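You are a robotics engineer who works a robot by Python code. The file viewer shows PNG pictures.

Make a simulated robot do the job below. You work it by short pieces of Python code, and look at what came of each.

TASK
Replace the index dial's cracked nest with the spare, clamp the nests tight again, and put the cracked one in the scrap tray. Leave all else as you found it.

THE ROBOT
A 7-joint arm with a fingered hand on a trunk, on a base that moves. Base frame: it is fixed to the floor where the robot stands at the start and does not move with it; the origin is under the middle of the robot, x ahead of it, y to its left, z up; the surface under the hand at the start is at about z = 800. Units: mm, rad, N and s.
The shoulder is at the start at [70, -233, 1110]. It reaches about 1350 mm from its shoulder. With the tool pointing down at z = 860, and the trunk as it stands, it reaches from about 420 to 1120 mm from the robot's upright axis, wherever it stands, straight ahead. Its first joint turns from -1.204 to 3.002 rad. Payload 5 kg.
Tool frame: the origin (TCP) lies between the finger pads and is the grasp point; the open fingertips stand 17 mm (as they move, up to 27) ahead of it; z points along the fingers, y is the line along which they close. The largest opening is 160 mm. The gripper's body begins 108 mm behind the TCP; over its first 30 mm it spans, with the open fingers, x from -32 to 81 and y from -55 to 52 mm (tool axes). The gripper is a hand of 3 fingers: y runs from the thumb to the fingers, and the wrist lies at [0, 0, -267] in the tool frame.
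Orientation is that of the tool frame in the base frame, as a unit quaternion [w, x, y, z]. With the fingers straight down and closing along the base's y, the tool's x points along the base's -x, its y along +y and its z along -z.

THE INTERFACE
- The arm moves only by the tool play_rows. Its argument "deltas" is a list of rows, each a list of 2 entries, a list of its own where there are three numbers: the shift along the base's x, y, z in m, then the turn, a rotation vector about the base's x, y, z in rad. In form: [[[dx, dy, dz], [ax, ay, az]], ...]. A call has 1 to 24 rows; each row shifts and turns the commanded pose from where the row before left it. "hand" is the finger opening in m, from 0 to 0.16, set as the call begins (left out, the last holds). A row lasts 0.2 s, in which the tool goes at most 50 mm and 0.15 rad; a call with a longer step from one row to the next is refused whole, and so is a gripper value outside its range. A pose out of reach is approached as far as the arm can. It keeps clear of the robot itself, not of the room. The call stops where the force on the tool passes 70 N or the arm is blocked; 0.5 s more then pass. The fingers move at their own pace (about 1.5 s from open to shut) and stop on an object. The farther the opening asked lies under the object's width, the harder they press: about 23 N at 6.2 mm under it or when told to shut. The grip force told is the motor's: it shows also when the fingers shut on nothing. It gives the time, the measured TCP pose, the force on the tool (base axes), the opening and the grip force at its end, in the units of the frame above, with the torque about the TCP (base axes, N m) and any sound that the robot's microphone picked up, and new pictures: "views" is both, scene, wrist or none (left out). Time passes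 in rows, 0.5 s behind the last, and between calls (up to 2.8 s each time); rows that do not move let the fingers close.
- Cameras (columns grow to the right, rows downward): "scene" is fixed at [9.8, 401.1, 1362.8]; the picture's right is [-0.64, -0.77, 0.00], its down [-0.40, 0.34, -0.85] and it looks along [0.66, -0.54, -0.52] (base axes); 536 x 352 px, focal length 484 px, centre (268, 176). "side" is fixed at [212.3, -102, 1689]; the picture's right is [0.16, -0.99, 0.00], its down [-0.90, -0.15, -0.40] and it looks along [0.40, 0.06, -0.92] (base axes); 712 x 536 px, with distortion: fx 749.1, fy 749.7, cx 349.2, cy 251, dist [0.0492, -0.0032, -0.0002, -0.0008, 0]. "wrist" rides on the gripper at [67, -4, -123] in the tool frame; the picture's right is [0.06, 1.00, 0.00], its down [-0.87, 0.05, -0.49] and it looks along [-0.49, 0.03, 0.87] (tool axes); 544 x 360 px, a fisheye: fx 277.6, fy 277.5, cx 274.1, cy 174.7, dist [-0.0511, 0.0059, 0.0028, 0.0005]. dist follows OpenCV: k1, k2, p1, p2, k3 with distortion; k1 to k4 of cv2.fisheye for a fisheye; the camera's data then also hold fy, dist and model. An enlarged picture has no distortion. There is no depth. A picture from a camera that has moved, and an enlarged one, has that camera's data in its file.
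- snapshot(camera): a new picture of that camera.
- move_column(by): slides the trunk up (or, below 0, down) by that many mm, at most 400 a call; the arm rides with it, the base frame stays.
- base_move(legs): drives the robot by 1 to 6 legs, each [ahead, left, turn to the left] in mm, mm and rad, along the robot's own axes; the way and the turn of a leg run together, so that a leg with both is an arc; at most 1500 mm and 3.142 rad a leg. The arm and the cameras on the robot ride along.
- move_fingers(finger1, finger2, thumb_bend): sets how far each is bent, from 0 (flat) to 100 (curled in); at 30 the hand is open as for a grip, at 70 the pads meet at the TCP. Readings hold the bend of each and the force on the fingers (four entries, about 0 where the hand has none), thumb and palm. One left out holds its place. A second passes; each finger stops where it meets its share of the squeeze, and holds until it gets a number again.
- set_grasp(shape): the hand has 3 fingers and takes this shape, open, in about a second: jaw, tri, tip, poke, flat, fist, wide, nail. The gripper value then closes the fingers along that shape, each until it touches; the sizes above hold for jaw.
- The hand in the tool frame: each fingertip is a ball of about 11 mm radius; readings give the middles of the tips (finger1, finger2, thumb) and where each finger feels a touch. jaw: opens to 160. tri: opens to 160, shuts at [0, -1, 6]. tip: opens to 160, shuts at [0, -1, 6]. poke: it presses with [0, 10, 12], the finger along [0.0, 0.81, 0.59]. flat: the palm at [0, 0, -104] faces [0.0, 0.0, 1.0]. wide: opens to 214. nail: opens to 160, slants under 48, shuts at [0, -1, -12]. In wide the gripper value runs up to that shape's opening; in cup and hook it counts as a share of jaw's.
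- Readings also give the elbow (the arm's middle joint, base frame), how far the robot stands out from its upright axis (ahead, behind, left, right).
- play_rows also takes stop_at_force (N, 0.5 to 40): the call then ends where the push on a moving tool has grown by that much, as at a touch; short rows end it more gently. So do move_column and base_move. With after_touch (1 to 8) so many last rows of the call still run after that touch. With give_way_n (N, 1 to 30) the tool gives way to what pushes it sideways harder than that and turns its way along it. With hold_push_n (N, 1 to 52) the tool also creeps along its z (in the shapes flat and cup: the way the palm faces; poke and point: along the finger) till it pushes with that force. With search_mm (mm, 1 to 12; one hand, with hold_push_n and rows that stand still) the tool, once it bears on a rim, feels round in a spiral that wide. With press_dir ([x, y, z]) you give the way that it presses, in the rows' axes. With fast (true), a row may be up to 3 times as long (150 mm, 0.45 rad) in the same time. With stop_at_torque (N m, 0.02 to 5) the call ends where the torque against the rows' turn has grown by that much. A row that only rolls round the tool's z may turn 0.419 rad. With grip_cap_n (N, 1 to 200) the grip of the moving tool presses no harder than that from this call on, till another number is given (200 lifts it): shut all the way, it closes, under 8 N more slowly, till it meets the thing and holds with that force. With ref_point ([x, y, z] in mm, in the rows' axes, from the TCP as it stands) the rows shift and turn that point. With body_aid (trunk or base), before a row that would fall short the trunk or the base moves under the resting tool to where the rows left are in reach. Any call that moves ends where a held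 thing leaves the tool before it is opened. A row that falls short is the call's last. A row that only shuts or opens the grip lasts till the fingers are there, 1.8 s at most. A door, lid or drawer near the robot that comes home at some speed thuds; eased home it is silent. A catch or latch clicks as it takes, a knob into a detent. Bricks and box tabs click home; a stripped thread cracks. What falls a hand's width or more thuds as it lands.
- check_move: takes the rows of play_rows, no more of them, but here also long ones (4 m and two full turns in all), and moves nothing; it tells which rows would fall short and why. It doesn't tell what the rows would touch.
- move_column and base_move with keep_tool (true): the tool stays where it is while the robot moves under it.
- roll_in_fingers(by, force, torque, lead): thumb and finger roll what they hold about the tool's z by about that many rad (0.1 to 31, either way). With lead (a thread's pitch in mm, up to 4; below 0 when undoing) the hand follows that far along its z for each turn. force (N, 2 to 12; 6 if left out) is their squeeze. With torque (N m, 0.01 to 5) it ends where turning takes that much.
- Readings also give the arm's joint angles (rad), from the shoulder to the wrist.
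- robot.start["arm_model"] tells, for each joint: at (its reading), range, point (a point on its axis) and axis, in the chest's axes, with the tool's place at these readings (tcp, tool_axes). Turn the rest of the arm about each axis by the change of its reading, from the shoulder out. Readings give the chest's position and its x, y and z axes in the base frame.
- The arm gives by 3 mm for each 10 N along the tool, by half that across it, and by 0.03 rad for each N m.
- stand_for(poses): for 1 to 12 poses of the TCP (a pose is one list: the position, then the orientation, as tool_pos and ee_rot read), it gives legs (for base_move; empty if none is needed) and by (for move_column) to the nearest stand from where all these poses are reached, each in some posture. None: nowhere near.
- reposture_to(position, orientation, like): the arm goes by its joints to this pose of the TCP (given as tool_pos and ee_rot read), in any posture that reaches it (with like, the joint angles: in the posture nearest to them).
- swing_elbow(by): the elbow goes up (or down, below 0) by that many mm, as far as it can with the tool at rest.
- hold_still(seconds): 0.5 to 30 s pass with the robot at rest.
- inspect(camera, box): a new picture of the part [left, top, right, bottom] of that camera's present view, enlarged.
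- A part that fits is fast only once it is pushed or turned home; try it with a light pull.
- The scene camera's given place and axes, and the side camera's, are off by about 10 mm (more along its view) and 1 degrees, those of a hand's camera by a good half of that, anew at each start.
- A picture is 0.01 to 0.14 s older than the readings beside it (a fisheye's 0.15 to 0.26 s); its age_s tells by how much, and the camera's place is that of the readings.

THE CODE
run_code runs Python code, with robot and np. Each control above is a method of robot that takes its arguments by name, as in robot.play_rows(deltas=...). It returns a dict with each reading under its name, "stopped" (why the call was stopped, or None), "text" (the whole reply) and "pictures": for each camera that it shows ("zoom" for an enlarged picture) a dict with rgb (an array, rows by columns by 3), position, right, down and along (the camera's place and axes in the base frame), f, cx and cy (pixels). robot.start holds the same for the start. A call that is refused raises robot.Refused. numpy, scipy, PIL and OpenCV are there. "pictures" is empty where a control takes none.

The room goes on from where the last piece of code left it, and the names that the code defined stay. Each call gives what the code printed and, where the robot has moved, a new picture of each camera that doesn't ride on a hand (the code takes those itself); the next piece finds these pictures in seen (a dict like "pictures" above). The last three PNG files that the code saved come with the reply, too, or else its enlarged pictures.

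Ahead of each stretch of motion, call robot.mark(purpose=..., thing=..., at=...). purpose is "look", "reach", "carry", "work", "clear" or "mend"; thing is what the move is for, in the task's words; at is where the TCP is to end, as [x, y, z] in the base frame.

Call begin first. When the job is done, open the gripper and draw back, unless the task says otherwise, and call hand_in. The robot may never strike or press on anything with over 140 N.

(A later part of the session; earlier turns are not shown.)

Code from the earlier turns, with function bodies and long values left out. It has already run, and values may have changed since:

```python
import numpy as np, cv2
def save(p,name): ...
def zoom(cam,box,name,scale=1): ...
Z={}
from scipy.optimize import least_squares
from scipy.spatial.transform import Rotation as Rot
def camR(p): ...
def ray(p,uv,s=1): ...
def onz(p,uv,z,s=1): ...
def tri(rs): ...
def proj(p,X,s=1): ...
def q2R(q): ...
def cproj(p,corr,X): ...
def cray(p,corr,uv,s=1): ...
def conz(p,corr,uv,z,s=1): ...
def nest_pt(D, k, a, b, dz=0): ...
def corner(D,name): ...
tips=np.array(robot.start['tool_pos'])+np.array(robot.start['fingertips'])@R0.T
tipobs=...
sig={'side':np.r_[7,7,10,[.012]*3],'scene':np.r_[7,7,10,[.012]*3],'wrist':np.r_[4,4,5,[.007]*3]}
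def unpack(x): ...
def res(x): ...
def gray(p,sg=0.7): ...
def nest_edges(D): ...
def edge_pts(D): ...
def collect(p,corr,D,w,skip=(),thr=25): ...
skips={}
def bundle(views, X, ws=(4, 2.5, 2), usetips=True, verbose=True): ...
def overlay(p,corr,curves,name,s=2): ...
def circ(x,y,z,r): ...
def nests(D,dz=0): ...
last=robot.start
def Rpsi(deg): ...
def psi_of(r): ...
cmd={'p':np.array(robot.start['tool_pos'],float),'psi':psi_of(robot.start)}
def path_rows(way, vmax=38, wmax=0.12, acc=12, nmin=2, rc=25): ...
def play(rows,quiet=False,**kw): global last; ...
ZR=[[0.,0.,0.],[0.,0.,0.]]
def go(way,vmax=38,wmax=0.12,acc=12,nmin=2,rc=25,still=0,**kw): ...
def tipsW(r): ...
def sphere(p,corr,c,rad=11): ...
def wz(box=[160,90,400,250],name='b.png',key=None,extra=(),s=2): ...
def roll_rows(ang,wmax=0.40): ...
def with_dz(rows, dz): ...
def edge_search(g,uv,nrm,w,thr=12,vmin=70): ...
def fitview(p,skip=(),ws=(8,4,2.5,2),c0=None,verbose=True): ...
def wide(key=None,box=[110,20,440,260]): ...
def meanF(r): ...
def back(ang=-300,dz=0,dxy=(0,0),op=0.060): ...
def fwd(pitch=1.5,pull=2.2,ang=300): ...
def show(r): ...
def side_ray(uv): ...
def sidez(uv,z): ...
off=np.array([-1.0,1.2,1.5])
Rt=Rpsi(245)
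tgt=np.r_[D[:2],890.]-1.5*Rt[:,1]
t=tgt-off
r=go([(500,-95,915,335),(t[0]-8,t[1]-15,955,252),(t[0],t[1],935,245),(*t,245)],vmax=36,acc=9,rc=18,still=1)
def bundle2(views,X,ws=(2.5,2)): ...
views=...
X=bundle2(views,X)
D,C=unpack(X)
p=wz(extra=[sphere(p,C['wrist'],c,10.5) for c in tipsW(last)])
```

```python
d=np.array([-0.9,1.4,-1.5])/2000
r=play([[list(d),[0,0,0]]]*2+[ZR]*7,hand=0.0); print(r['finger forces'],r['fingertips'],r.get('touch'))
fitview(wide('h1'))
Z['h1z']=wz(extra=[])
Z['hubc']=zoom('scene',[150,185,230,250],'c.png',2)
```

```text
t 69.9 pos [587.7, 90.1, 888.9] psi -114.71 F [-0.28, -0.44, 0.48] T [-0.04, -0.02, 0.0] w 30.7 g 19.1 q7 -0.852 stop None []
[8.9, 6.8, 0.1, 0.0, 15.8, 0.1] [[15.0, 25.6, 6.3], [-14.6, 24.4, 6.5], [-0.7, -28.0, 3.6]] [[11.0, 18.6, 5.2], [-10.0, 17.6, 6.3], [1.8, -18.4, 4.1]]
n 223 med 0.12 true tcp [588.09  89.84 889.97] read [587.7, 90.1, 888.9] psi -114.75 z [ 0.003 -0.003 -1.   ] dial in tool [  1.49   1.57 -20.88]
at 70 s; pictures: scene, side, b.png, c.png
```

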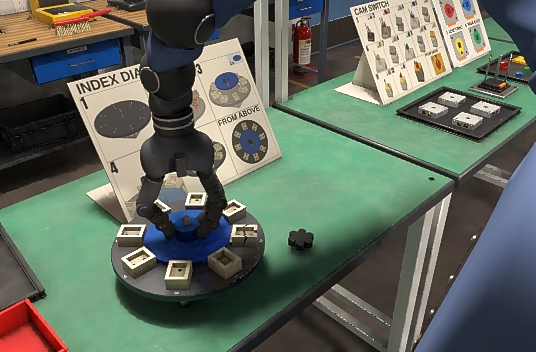

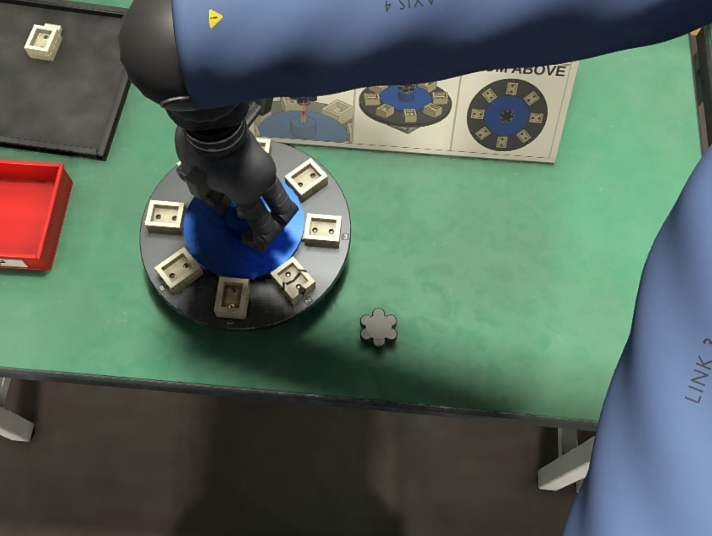

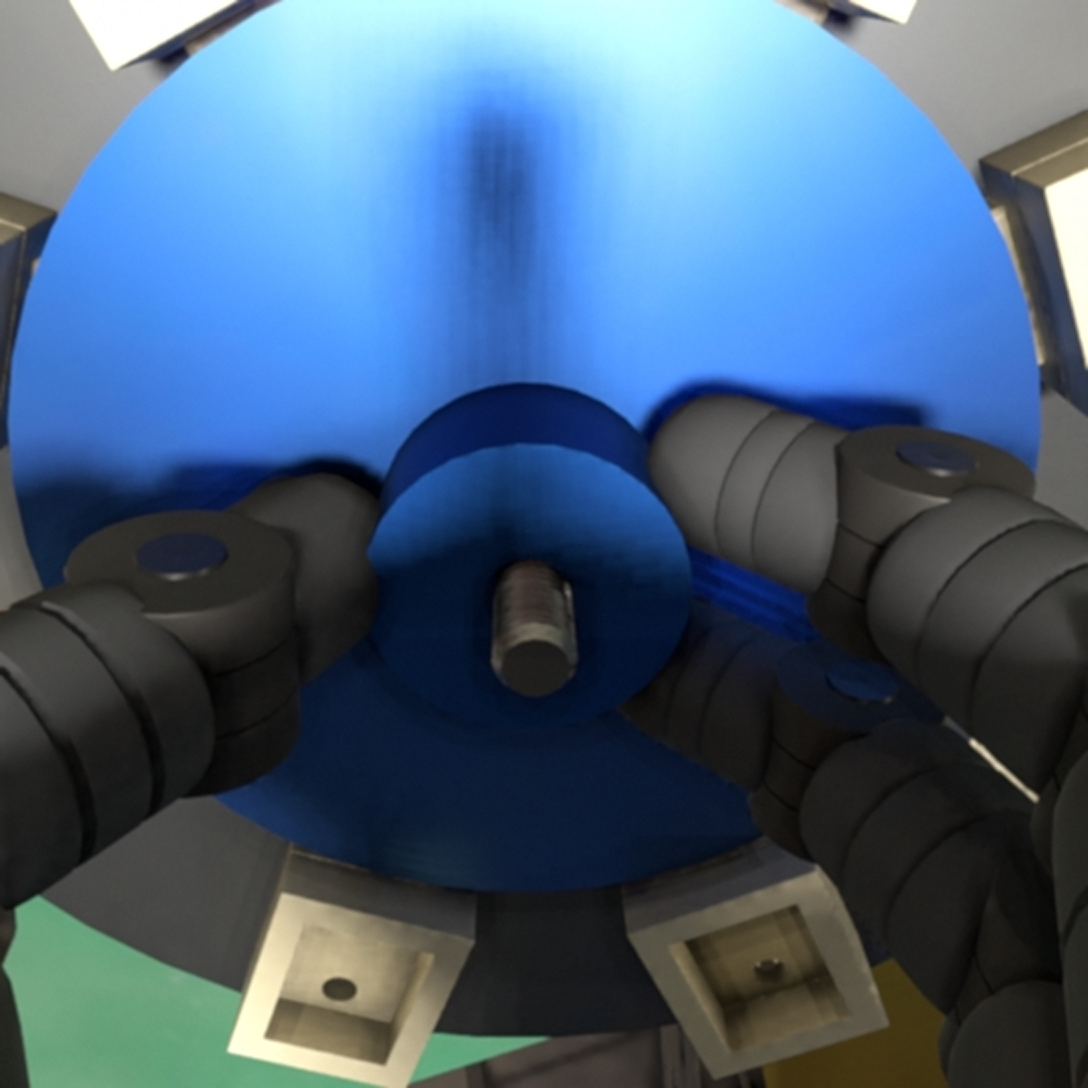

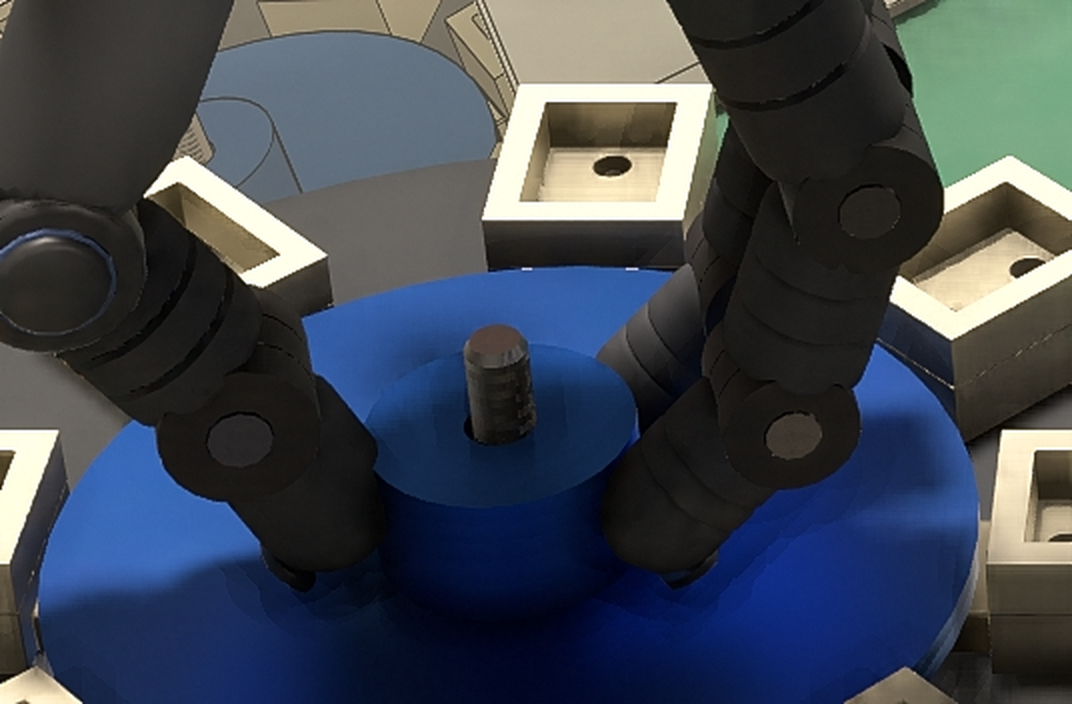

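```python
def play(rows,quiet=False,**kw):
    global last
    z0=np.array(last['tool_pos'])-cmd['p']
    r=robot.play_rows(deltas=rows,**kw); last=r
    tot=1000*np.sum([a[0] for a in rows],axis=0)
    if r['stopped']:
        n=np.linalg.norm(tot)
        if n>1e-6:
            u=tot/n; cmd['p']=cmd['p']+u*((np.array(r['tool_pos'])-z0-cmd['p'])@u)
        if abs(sum(a[1][2] for a in rows))>1e-6: cmd['psi']+=(psi_of(r)-cmd['psi']+180)%360-180
    else:
        cmd['p']=cmd['p']+tot; cmd['psi']+=np.degrees(sum(a[1][2] for a in rows))
    if not quiet: show(r)
    return r
def up(dz,n): return [[[0.,0.,dz/n/1000],[0.,0.,0.]]]*n
disc_cmd=cmd['p'].copy(); print(cmd)
robot.mark(purpose='carry',thing='clamp disc',at=[620,-170,827])
r=play(up(55,11),stop_at_force=15)
fitview(wide('h2'))
p=wz(extra=[])
zoom('scene',[130,160,250,280],'c.png',2)
```

```text
{'p': array([590.638,  88.604, 887.   ]), 'psi': np.float64(245.0)}
t 72.5 pos [589.0, 89.8, 943.7] psi -114.71 F [0.3, -0.3, -3.7] T [0.0, -0.01, 0.01] w 30.4 g 23.0 q7 -0.871 stop None []
n 159 med 0.12 true tcp [589.19  89.53 944.02] read [589.0, 89.8, 943.7] psi -114.83 z [ 0.002  0.001 -1.   ] dial in tool [ 0.24  1.78 33.16]
at 72 s; pictures: scene, side, b.png, c.png
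```

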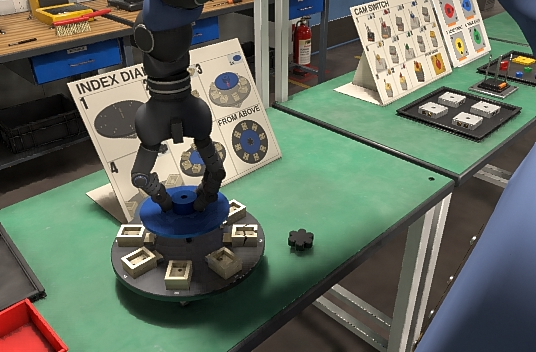

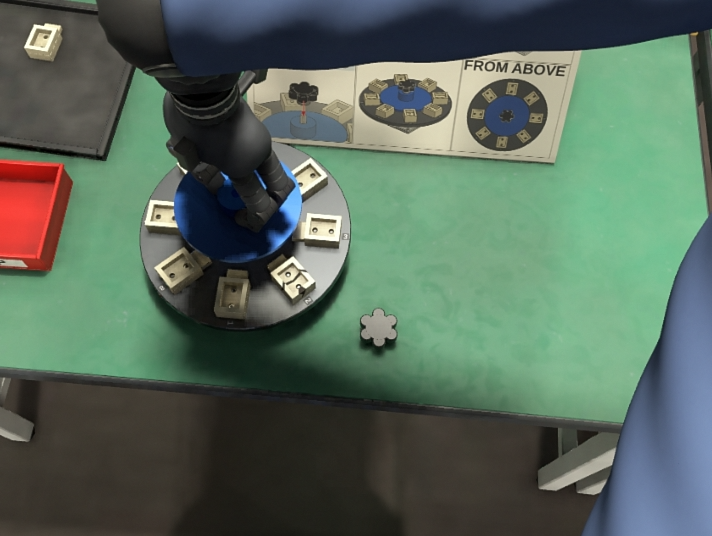

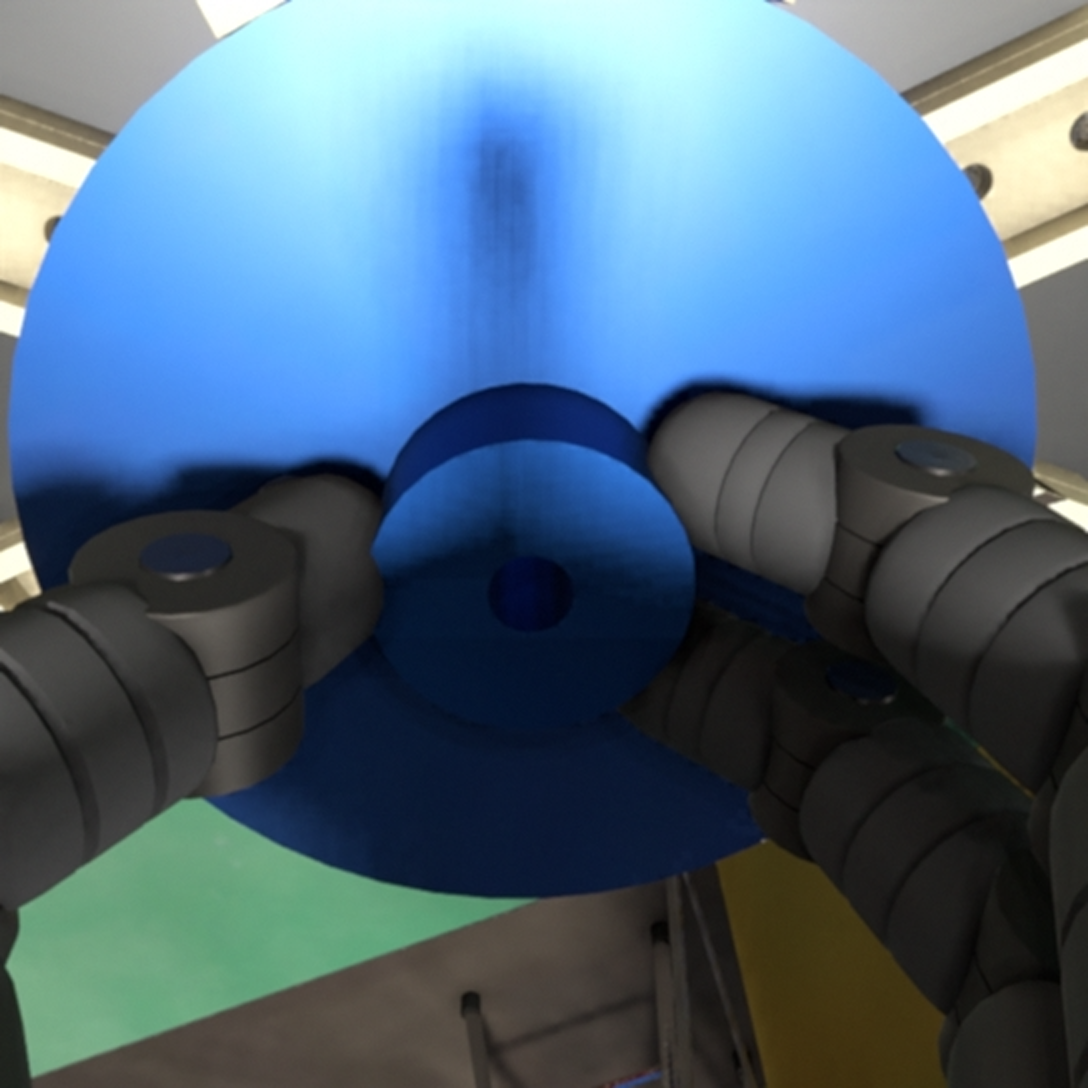

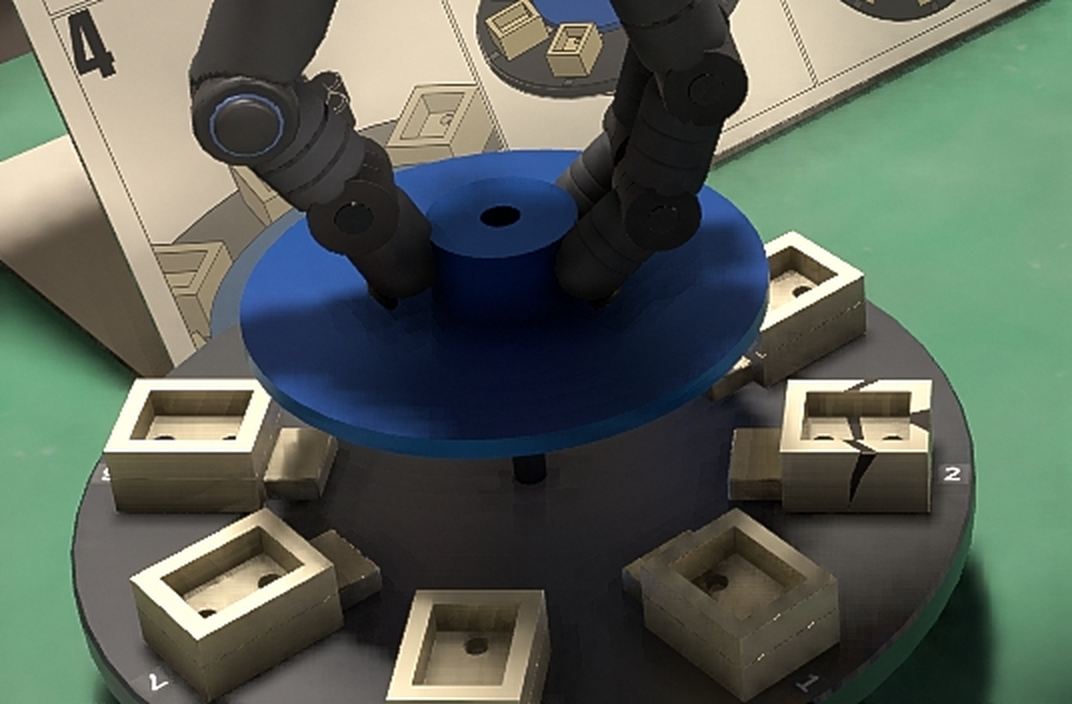

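```python
c=cmd['p']
r=go([(c[0]+3,c[1]-25,953,243),(625,-165,948,203),(625,-165,832,200)],vmax=34,acc=8,rc=22)
if not r['stopped']:
    r=play(up(-4,2)+up(-9,6),stop_at_force=4.5)
print(cmd)
p=wz(extra=[])
zoom('scene',[270,150,400,260],'c.png',1.5)
```

```text
t 76.2 pos [623.9, -164.5, 833.3] psi -159.64 F [-0.2, -0.4, -4.1] T [-0.04, 0.01, -0.01] w 30.4 g 23.2 q7 -0.435 stop None []
t 78.1 pos [623.1, -163.8, 825.2] psi -159.64 F [0.0, 0.2, -2.1] T [-0.08, 0.04, -0.03] w 30.4 g 22.6 q7 -0.435 stop stopped in row 7: the force on the tool changed by as much as was asked; the commanded pose now lies on the row's line, as far along as the tool got []
{'p': array([ 625. , -165. ,  823.9]), 'psi': np.float64(200.0)}
at 78 s; pictures: scene, side, b.png, c.png
```

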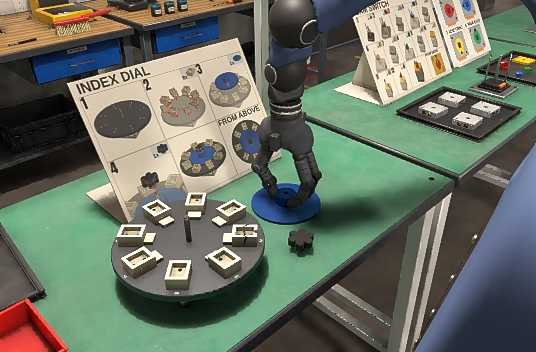

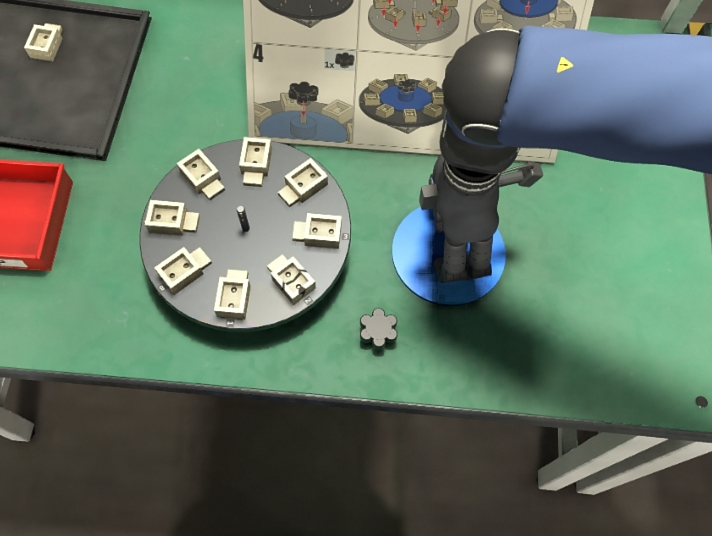

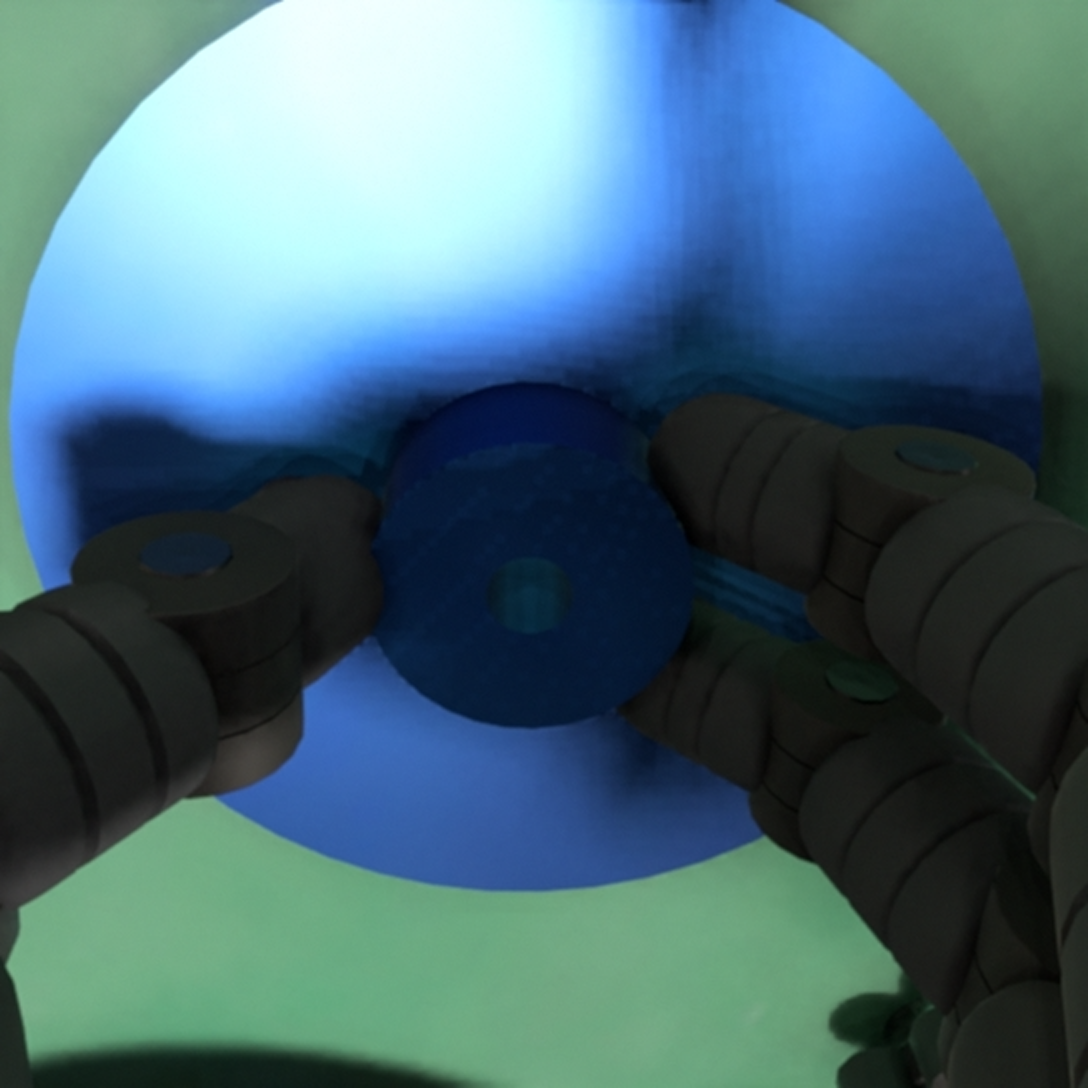

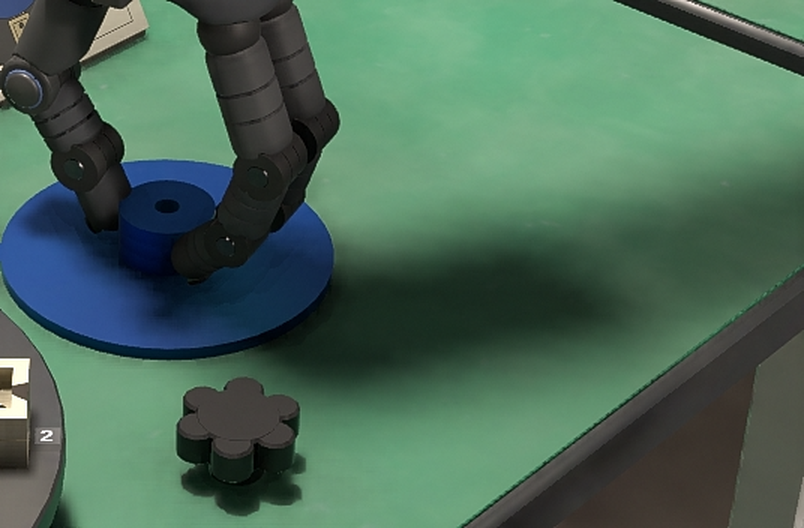

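```python
disc_pose=(np.array(last['tool_pos']),cmd['p'].copy(),200.)
ph=Z['h1']; 
def on_tool_plane(p,corr,uv,s,tp,Rt,x):
    o,d=cray(p,corr,uv,s); o=(o-tp)@Rt; d=d@Rt; return o+d*(x-o[0])/d[0]
for n,uv,x in [('tip',(667,505),15),('dj',(793,435),25),('mj',(868,212),26),('nail',(672,587),15),('thumb dj',(240,440),11)]:
    print(n,on_tool_plane(Z['hubc'],C['scene'],uv,2,ph['tp'],ph['Rt'],x))
def boxdist(P,k):
    th=(k-2)*np.pi/4; a=P[:,0]*np.cos(th)+P[:,1]*np.sin(th); b=-P[:,0]*np.sin(th)+P[:,1]*np.cos(th)
    return np.sqrt(np.clip(np.abs(a-96.1)-21,0,None)**2+np.clip(np.abs(b)-17,0,None)**2+np.clip(P[:,2],0,None)**2)
for depth in (5,7,9):
  for sh in (0,2,3):
    o=[]
    for b in (26.5,31,33,35):
        t=np.linspace(0,1,20)[:,None]; P=np.array([96.1+sh-15,b,-depth])+t*np.array([0,19,19.])
        o.append(boxdist(P,3).min().round(1))
    print(depth,sh,o)
Z['s2']=zoom('side',[135,130,360,335],'a.png',1.5)
```

```text
tip [15.    26.372 30.078]
dj [25.    48.814 28.027]
mj [ 26.     63.931 -12.823]
nail [15.    25.843 46.847]
thumb dj [ 11.    -38.393   0.285]
5 0 [np.float64(14.8), np.float64(12.2), np.float64(11.0), np.float64(9.9)]
5 2 [np.float64(15.9), np.float64(13.3), np.float64(12.2), np.float64(11.0)]
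5 3 [np.float64(16.5), np.float64(13.9), np.float64(12.7), np.float64(11.6)]
7 0 [np.float64(13.6), np.float64(11.0), np.float64(9.9), np.float64(8.7)]
7 2 [np.float64(14.8), np.float64(12.2), np.float64(11.0), np.float64(9.9)]
7 3 [np.float64(15.3), np.float64(12.7), np.float64(11.6), np.float64(10.4)]
9 0 [np.float64(12.4), np.float64(9.9), np.float64(8.7), np.float64(7.6)]
9 2 [np.float64(13.6), np.float64(11.0), np.float64(9.9), np.float64(8.7)]
9 3 [np.float64(14.2), np.float64(11.6), np.float64(10.4), np.float64(9.3)]
at 78 s; pictures: a.png
```

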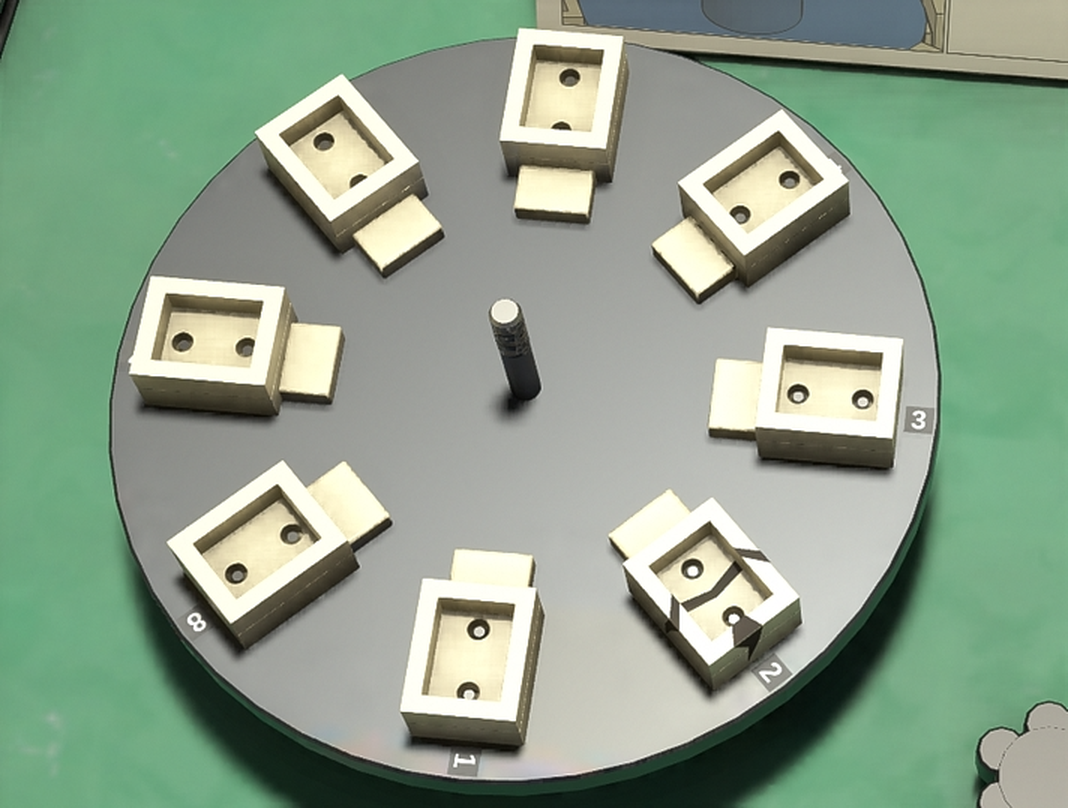

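```python
robot.mark(purpose='clear',thing='clamp disc',at=[625,-165,900])
r=play([ZR],hand=0.054)
PS=np.degrees(D[3])-90; Rn=Rpsi(PS)
nest_c=nest_pt(D,2,(D[4]+D[5])/2,0.)
gt=nest_c+2*Rn[:,0]-0.7*Rn[:,1]; gt[2]=D[2]-1.2; print(PS,nest_c,gt)
robot.mark(purpose='reach',thing='cracked nest',at=list(map(float,gt)))
t=gt-off
r=go([(625,-165,905,200),(t[0]+12,t[1]-22,925,PS+6),(t[0],t[1],905,PS)],vmax=36,acc=9,rc=22,still=1)
fitview(wide('n0',[90,0,460,300]))
overlay(Z['n0'],Z['n0']['c'],nests(D),'a.png')
Z['disc_rest']=zoom('side',[385,195,515,310],'b.png',1.2)
```

```text
t 79.6 pos [623.3, -163.8, 824.8] psi -159.64 F [0.17, 0.16, 0.34] T [-0.01, 0.01, 0.0] w 53.8 g 0.0 q7 -0.435 stop None []
139.15953824373494 [525.831  15.098 877.361] [525.052  13.127 876.161]
t 82.9 pos [524.9, 14.2, 907.0] psi 139.29 F [-0.2, 0.8, -0.4] T [-0.04, 0.01, -0.04] w 53.6 g 0.1 q7 1.051 stop None []
n 205 med 0.09 true tcp [526.62  12.17 908.89] read [524.9, 14.2, 907.0] psi 139.41 z [ 0.002 -0.003 -1.   ] dial in tool [-97.87   2.07  -2.09]
at 83 s; pictures: scene, side, a.png, b.png
```

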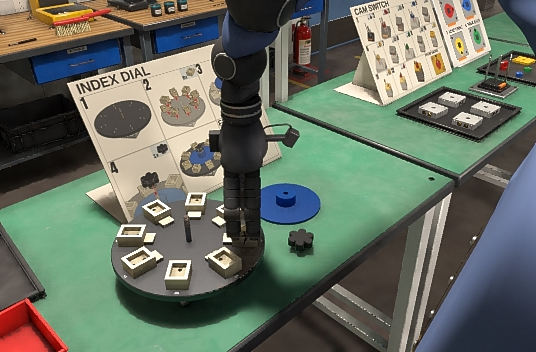

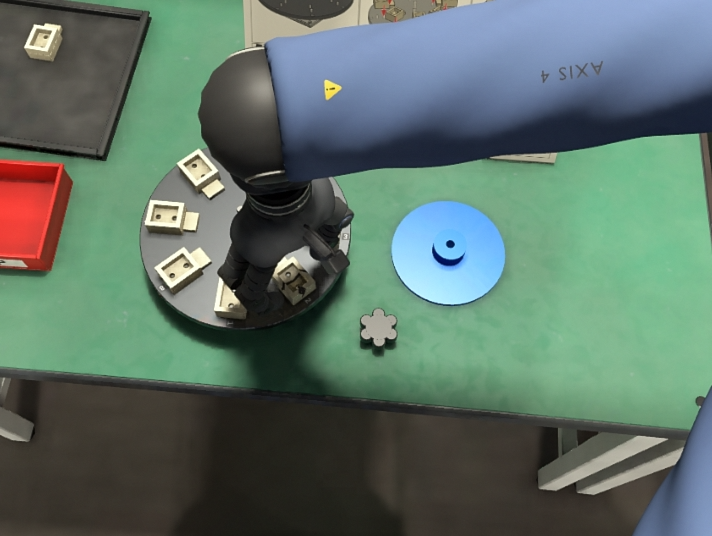

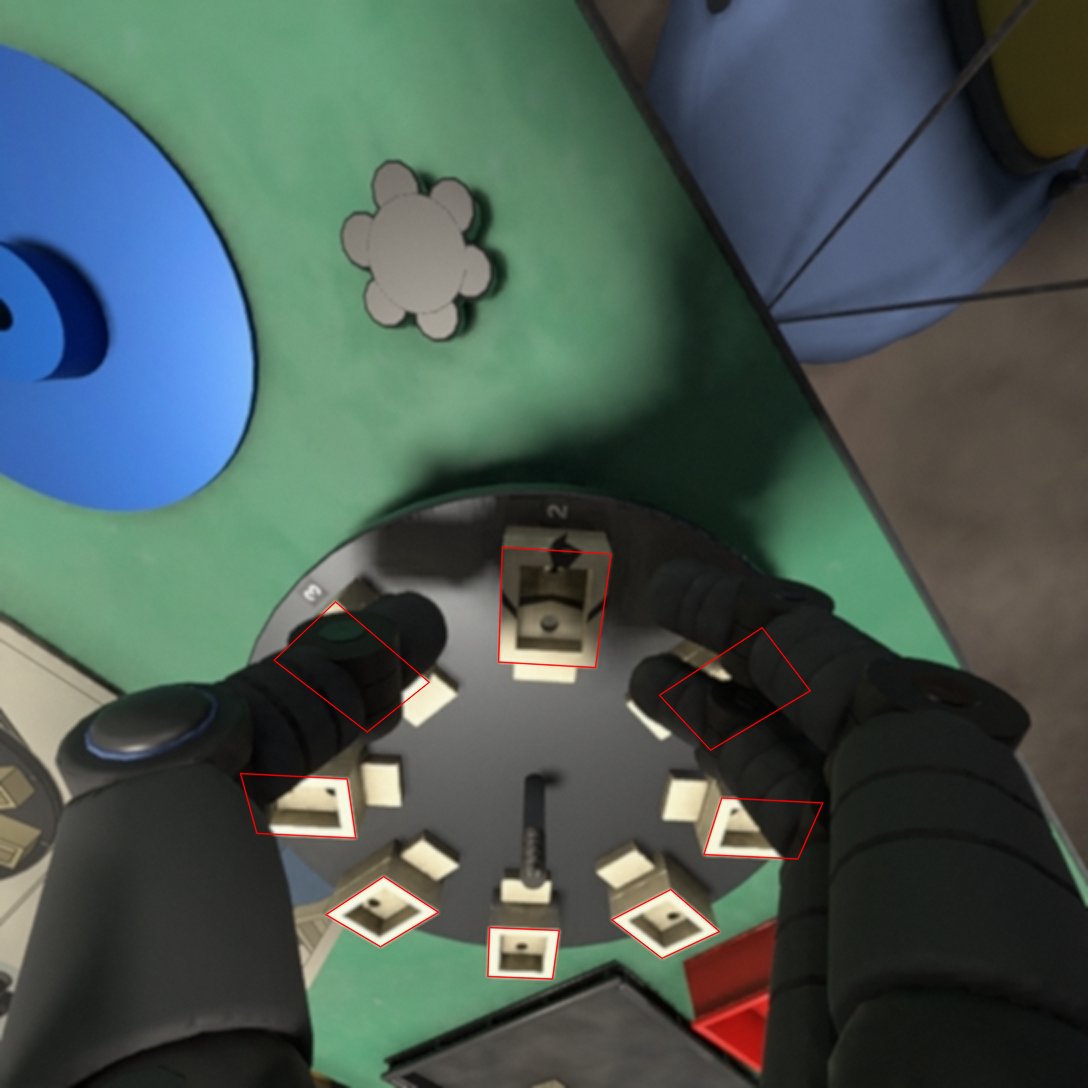

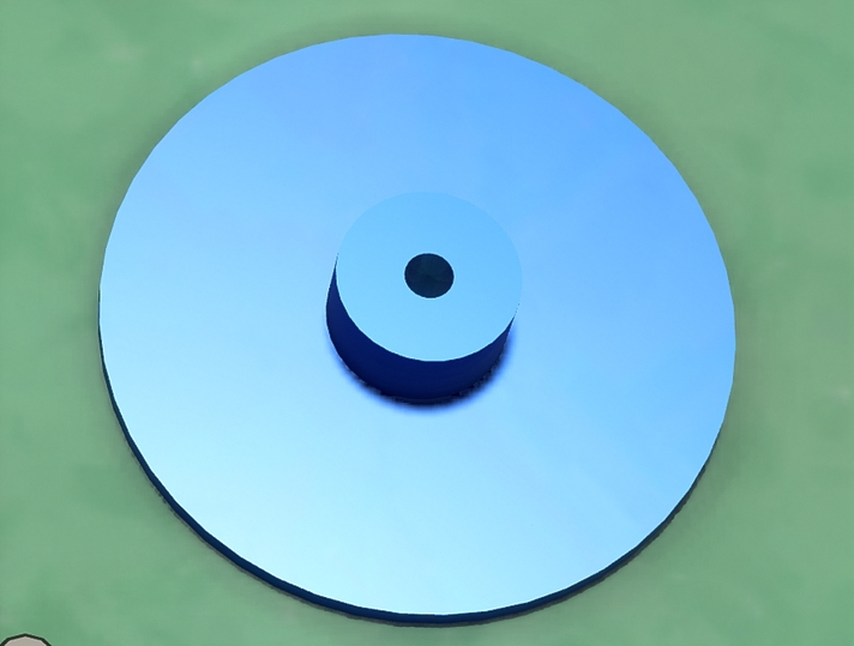

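```python
r=robot.inspect(camera='wrist',box=[150,90,400,320]); p=r['pictures']['zoom']; print({k:v for k,v in p.items() if k!='rgb'}); print({k:v for k,v in Z['n0'].items() if k in('position','age_s')})
p['r']=last; Z['n1']=p; fitview(p)
overlay(p,p['c'],nests(D)+[sphere(p,p['c'],c,10.5) for c in p['tp']+np.array(last['fingertips'])@p['Rt'].T],'a.png')
```

```text
{'position': array([ 483.7,  -41. , 1030.2]), 'right': array([-0.799,  0.602, -0.003]), 'down': array([0.523, 0.696, 0.491]), 'along': array([ 0.298,  0.391, -0.871]), 'f': 487.8, 'cx': 269.5, 'cy': 197.9, 'age_s': 0.187}
{'position': array([ 483.7,  -41. , 1030.2]), 'age_s': 0.187}
n 201 med 0.12 true tcp [526.77  12.2  908.84] read [524.9, 14.2, 907.0] psi 139.47 z [ 0.002 -0.003 -1.   ] dial in tool [-97.75   2.07  -2.11]
at 83 s; pictures: a.png
```

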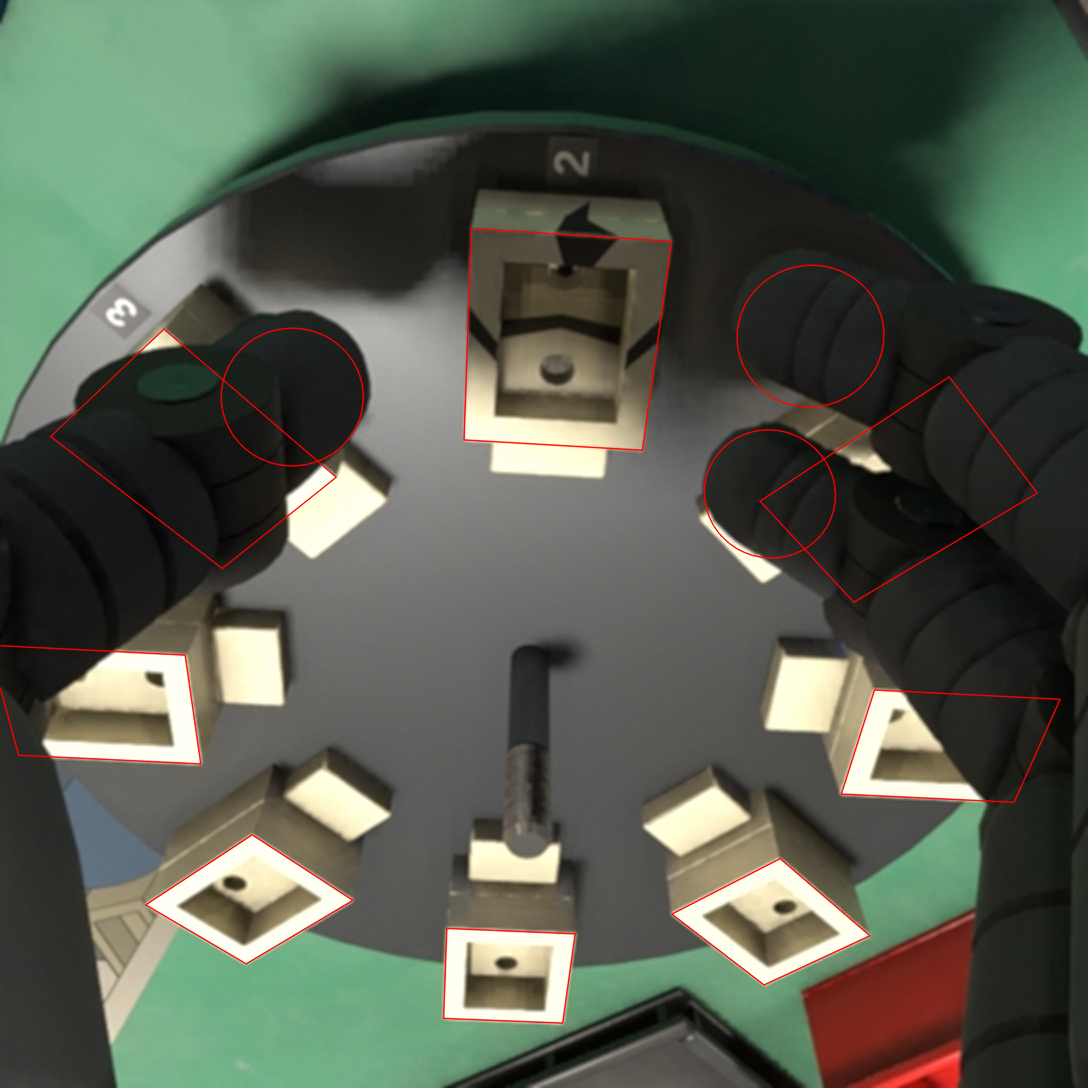

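```python
for k in ['w1','w2','k0','k1','w3','w4','h0','h1','h2','n0','n1']:
    p=Z[k]; r=p['r']; R=q2R(r['ee_rot'])
    print(k,((np.array(p['position'])-r['tool_pos'])@R).round(2),(camR(p)@R)[2].round(4),(camR(p)@R)[0].round(4),r['fingertips'])
```

```text
w1 [  66.87   -5.17 -122.76] [-0.491  0.032  0.871] [ 0.062  0.998 -0.002] [[15.1, 48.1, 6.1], [-15.3, 47.5, 6.2], [-0.4, -48.8, 5.2]]
w2 [  66.12   -4.43 -121.11] [-0.491  0.031  0.87 ] [0.064 0.998 0.   ] [[15.1, 48.1, 6.1], [-15.3, 47.5, 6.2], [0.1, -50.4, 4.6]]
k0 [  66.18   -3.57 -122.21] [-0.49   0.031  0.871] [0.063 0.998 0.   ] [[15.0, 32.9, 6.4], [-14.0, 30.2, 5.5], [-0.2, -30.4, 4.7]]
k1 [  66.32   -6.27 -121.77] [-0.49   0.032  0.871] [ 0.062  0.998 -0.002] [[14.5, 30.9, 6.3], [-15.0, 28.6, 6.5], [-0.2, -29.5, 4.1]]
w3 [  65.15   -4.61 -124.9 ] [-0.488  0.029  0.872] [0.062 0.998 0.002] [[14.5, 29.9, 6.0], [-14.5, 27.4, 5.7], [-0.2, -29.5, 4.1]]
w4 [  65.74   -6.12 -124.11] [-0.491  0.03   0.871] [0.063 0.998 0.001] [[14.6, 40.0, 6.2], [-14.6, 39.6, 6.6], [-0.1, -42.9, 4.0]]
h0 [  65.94   -3.94 -123.2 ] [-0.488  0.031  0.872] [ 0.063  0.998 -0.   ] [[14.8, 43.0, 7.4], [-15.1, 42.4, 6.9], [0.2, -43.9, 5.3]]
h1 [  67.91   -4.27 -122.13] [-0.491  0.031  0.87 ] [ 0.062  0.998 -0.001] [[15.0, 25.6, 6.3], [-14.6, 24.4, 6.5], [-0.7, -28.0, 3.6]]
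h2 [  66.48   -3.83 -122.09] [-0.489  0.032  0.872] [ 0.063  0.998 -0.002] [[14.9, 26.1, 7.6], [-14.6, 24.4, 6.5], [0.4, -26.9, 4.3]]
n0 [  68.59   -5.1  -123.25] [-0.49   0.032  0.871] [ 0.065  0.998 -0.   ] [[14.8, 37.7, 5.4], [-14.8, 37.3, 7.3], [0.2, -39.2, 4.7]]
n1 [  68.59   -5.1  -123.25] [-0.49   0.032  0.871] [ 0.065  0.998 -0.   ] [[14.8, 37.7, 5.4], [-14.8, 37.3, 7.3], [0.2, -39.2, 4.7]]
at 83 s; pictures: none, as the robot has not moved
```

```python
keys=['w1','w2','k0','k1','w3','w4','h0','h1','h2','n1']
CT=np.array([66.7,-4.4,-123.0]); RC=Rot.from_matrix([q2R(Z[k]['r']['ee_rot']).T@camR(Z[k]).T for k in keys]).mean().as_matrix()  # cam axes in tool
def campose(p,c):
    R=camR(p); return np.array(p['position'])+R.T@c[:3], R.T@Rot.from_rotvec(c[3:]).as_matrix()
CTt=CT+RC@C['wrist'][:3]; RCt=RC@Rot.from_rotvec(C['wrist'][3:]).as_matrix()
def toolcam(p):
    # the picture with the camera placed in the tool frame
    q=dict(p); q['position']=CTt; q['right'],q['down'],q['along']=RCt.T; return q
Z6=np.zeros(6)
_fit=fitview
def fitview2(p,skip=(),ws=(8,4,2.5,2),c0=None,verbose=True):
    _fit(p,skip,ws,c0,verbose=False); o,R=campose(p,p['c'])
    Rt=R@RCt.T; tp=o-Rt@CTt; p['tp']=tp; p['Rt']=Rt
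    if verbose: print('true tcp',tp.round(2),'read',p['r']['tool_pos'],'psi %.2f'%np.degrees(np.arctan2(Rt[1,1],Rt[0,1])),'z',Rt[:,2].round(4),'stud top in tool',((np.r_[D[:2],907]-tp)@Rt).round(2),'nest2 top in tool',((nest_c-tp)@Rt).round(2))
    return tp,Rt
for k in keys: print(k,end=' '); fitview2(Z[k],c0=Z[k]['c'],ws=(2.5,2))
print(cmd,CTt)
p=Z['n1']; overlay(p,p['c'],nests(D)+[sphere(p,p['c'],c,10.5) for c in p['tp']+np.array(last['fingertips'])@p['Rt'].T],'a.png')
```

```text
w1 true tcp [594.65  45.1  991.56] read [594.9, 46.1, 992.4] psi 65.00 z [-0.001 -0.005 -1.   ] stud top in tool [23.56 36.66 84.34] nest2 top in tool [ 49.85 -55.69 114.42]
w2 true tcp [588.91  87.69 917.56] read [588.7, 88.1, 918.6] psi 64.99 z [ 0.002  0.001 -1.   ] stud top in tool [ 0.25  0.04 10.56] nest2 top in tool [ 26.51 -92.51  40.05]
k0 true tcp [590.5   86.33 915.86] read [590.2, 86.5, 916.9] psi 65.00 z [ 0.003  0.001 -1.   ] stud top in tool [2.27 0.6  8.86] nest2 top in tool [ 28.57 -91.98  38.24]
k1 true tcp [590.51  86.76 915.27] read [590.7, 88.2, 915.7] psi 80.41 z [-0.003  0.001 -1.   ] stud top in tool [1.93 0.77 8.27] nest2 top in tool [ 51.72 -81.46  38.01]
w3 true tcp [589.62  86.66 916.5 ] read [590.0, 87.0, 915.0] psi 5.15 z [-0.003  0.003 -1.   ] stud top in tool [ 1.23 -0.76  9.51] nest2 top in tool [-65.69 -69.83  39.11]
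w4 true tcp [590.42  85.4  920.03] read [589.7, 87.4, 919.3] psi 65.34 z [-0.002  0.002 -1.   ] stud top in tool [ 2.53  1.5  13.04] nest2 top in tool [ 29.24 -90.88  42.66]
h0 true tcp [589.45  87.24 891.6 ] read [590.5, 87.8, 891.2] psi -114.87 z [ 0.    -0.002 -1.   ] stud top in tool [ -0.91  -0.22 -15.4 ] nest2 top in tool [-27.4   92.19  14.34]
h1 true tcp [588.98  89.32 889.21] read [587.7, 90.1, 888.9] psi -114.81 z [ 0.002 -0.002 -1.   ] stud top in tool [  0.43   1.48 -17.79] nest2 top in tool [-26.21  93.86  11.9 ]
h2 true tcp [588.8   88.92 943.05] read [589.0, 89.8, 943.7] psi -114.83 z [ 0.002 -0.001 -1.   ] stud top in tool [ 0.3   1.02 36.05] nest2 top in tool [-26.29  93.46  65.61]
n1 true tcp [525.97  10.35 909.09] read [524.9, 14.2, 907.0] psi 139.58 z [ 0.002 -0.003 -1.   ] stud top in tool [-99.69   2.48   1.97] nest2 top in tool [-3.56  3.28 31.72]
{'p': array([526.052,  11.927, 905.   ]), 'psi': np.float64(139.15953824373494)} [  72.525   -5.703 -125.561]
at 83 s; pictures: a.png
```

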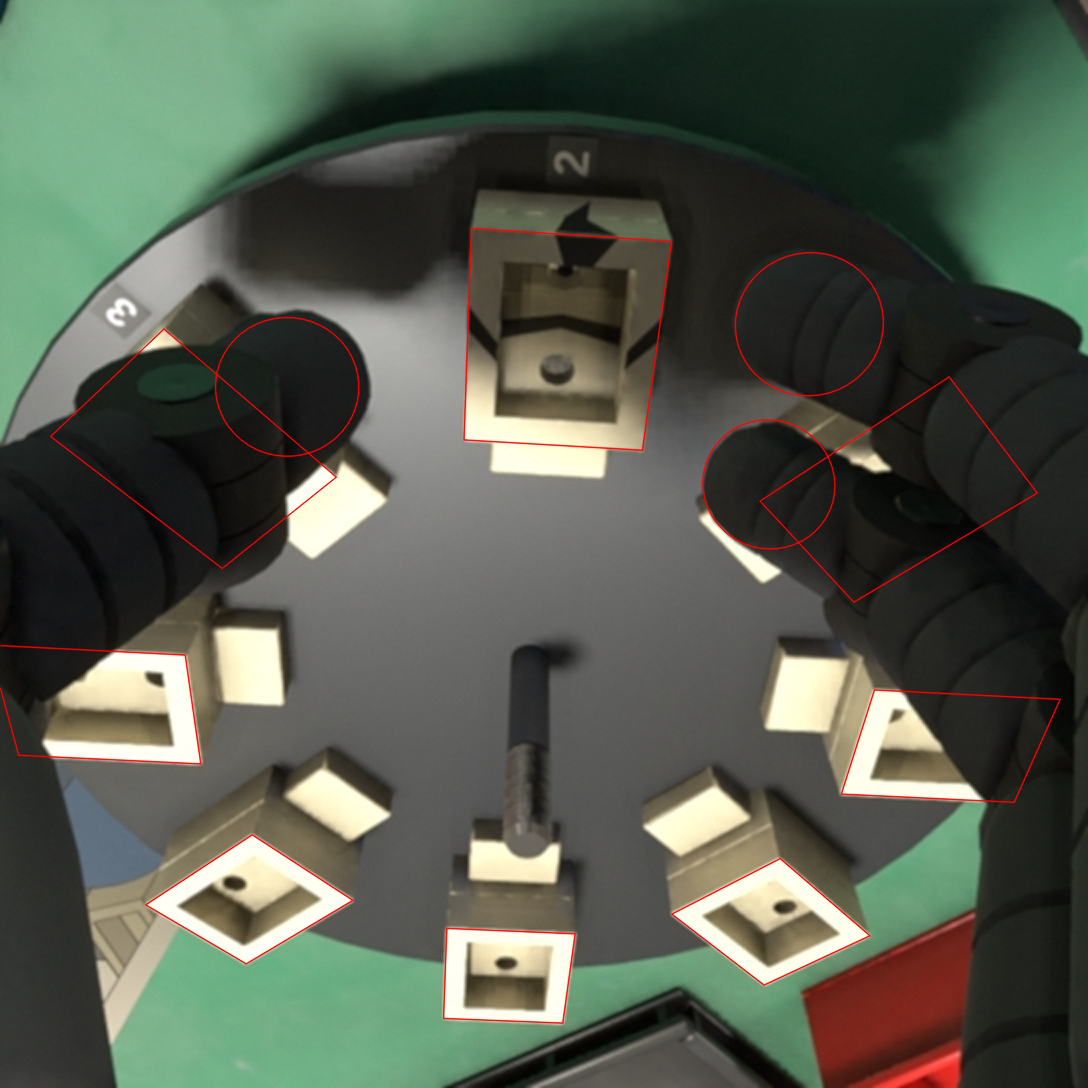

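```python
off=np.array([-1.4,0.9,2.1])
d=gt-off-cmd['p']; print(d)
rows=[[[d[0]/1000,d[1]/1000,d[2]/7000],[0,0,0]]]+up(d[2]*6/7,6)+[ZR,ZR]
r=play(rows,hand=0.042,stop_at_force=6); print(r['finger forces'],r['fingertips'])
BX=[150,90,400,320]
p=wide('n2',BX); fitview2(p)
overlay(p,p['c'],nests(D),'a.png')
zoom('scene',[200,200,275,280],'c.png',2)
```

```text
[  0.4     0.3   -30.939]
t 84.9 pos [526.4, 13.2, 875.8] psi 139.44 F [-0.13, -0.12, -0.71] T [-0.01, -0.01, 0.0] w 41.9 g 0.1 q7 1.056 stop None []
[0.0, 0.0, 0.0, 0.1, 0.1, 0.0] [[14.9, 30.3, 5.5], [-14.9, 31.4, 4.9], [0.1, -33.0, 4.8]]
true tcp [524.89  12.94 875.14] read [526.4, 13.2, 875.8] psi 139.42 z [ 0.001  0.    -1.   ] stud top in tool [-98.44   0.22 -31.76] nest2 top in tool [-2.25  0.69 -2.22]
at 85 s; pictures: scene, side, a.png, c.png
```

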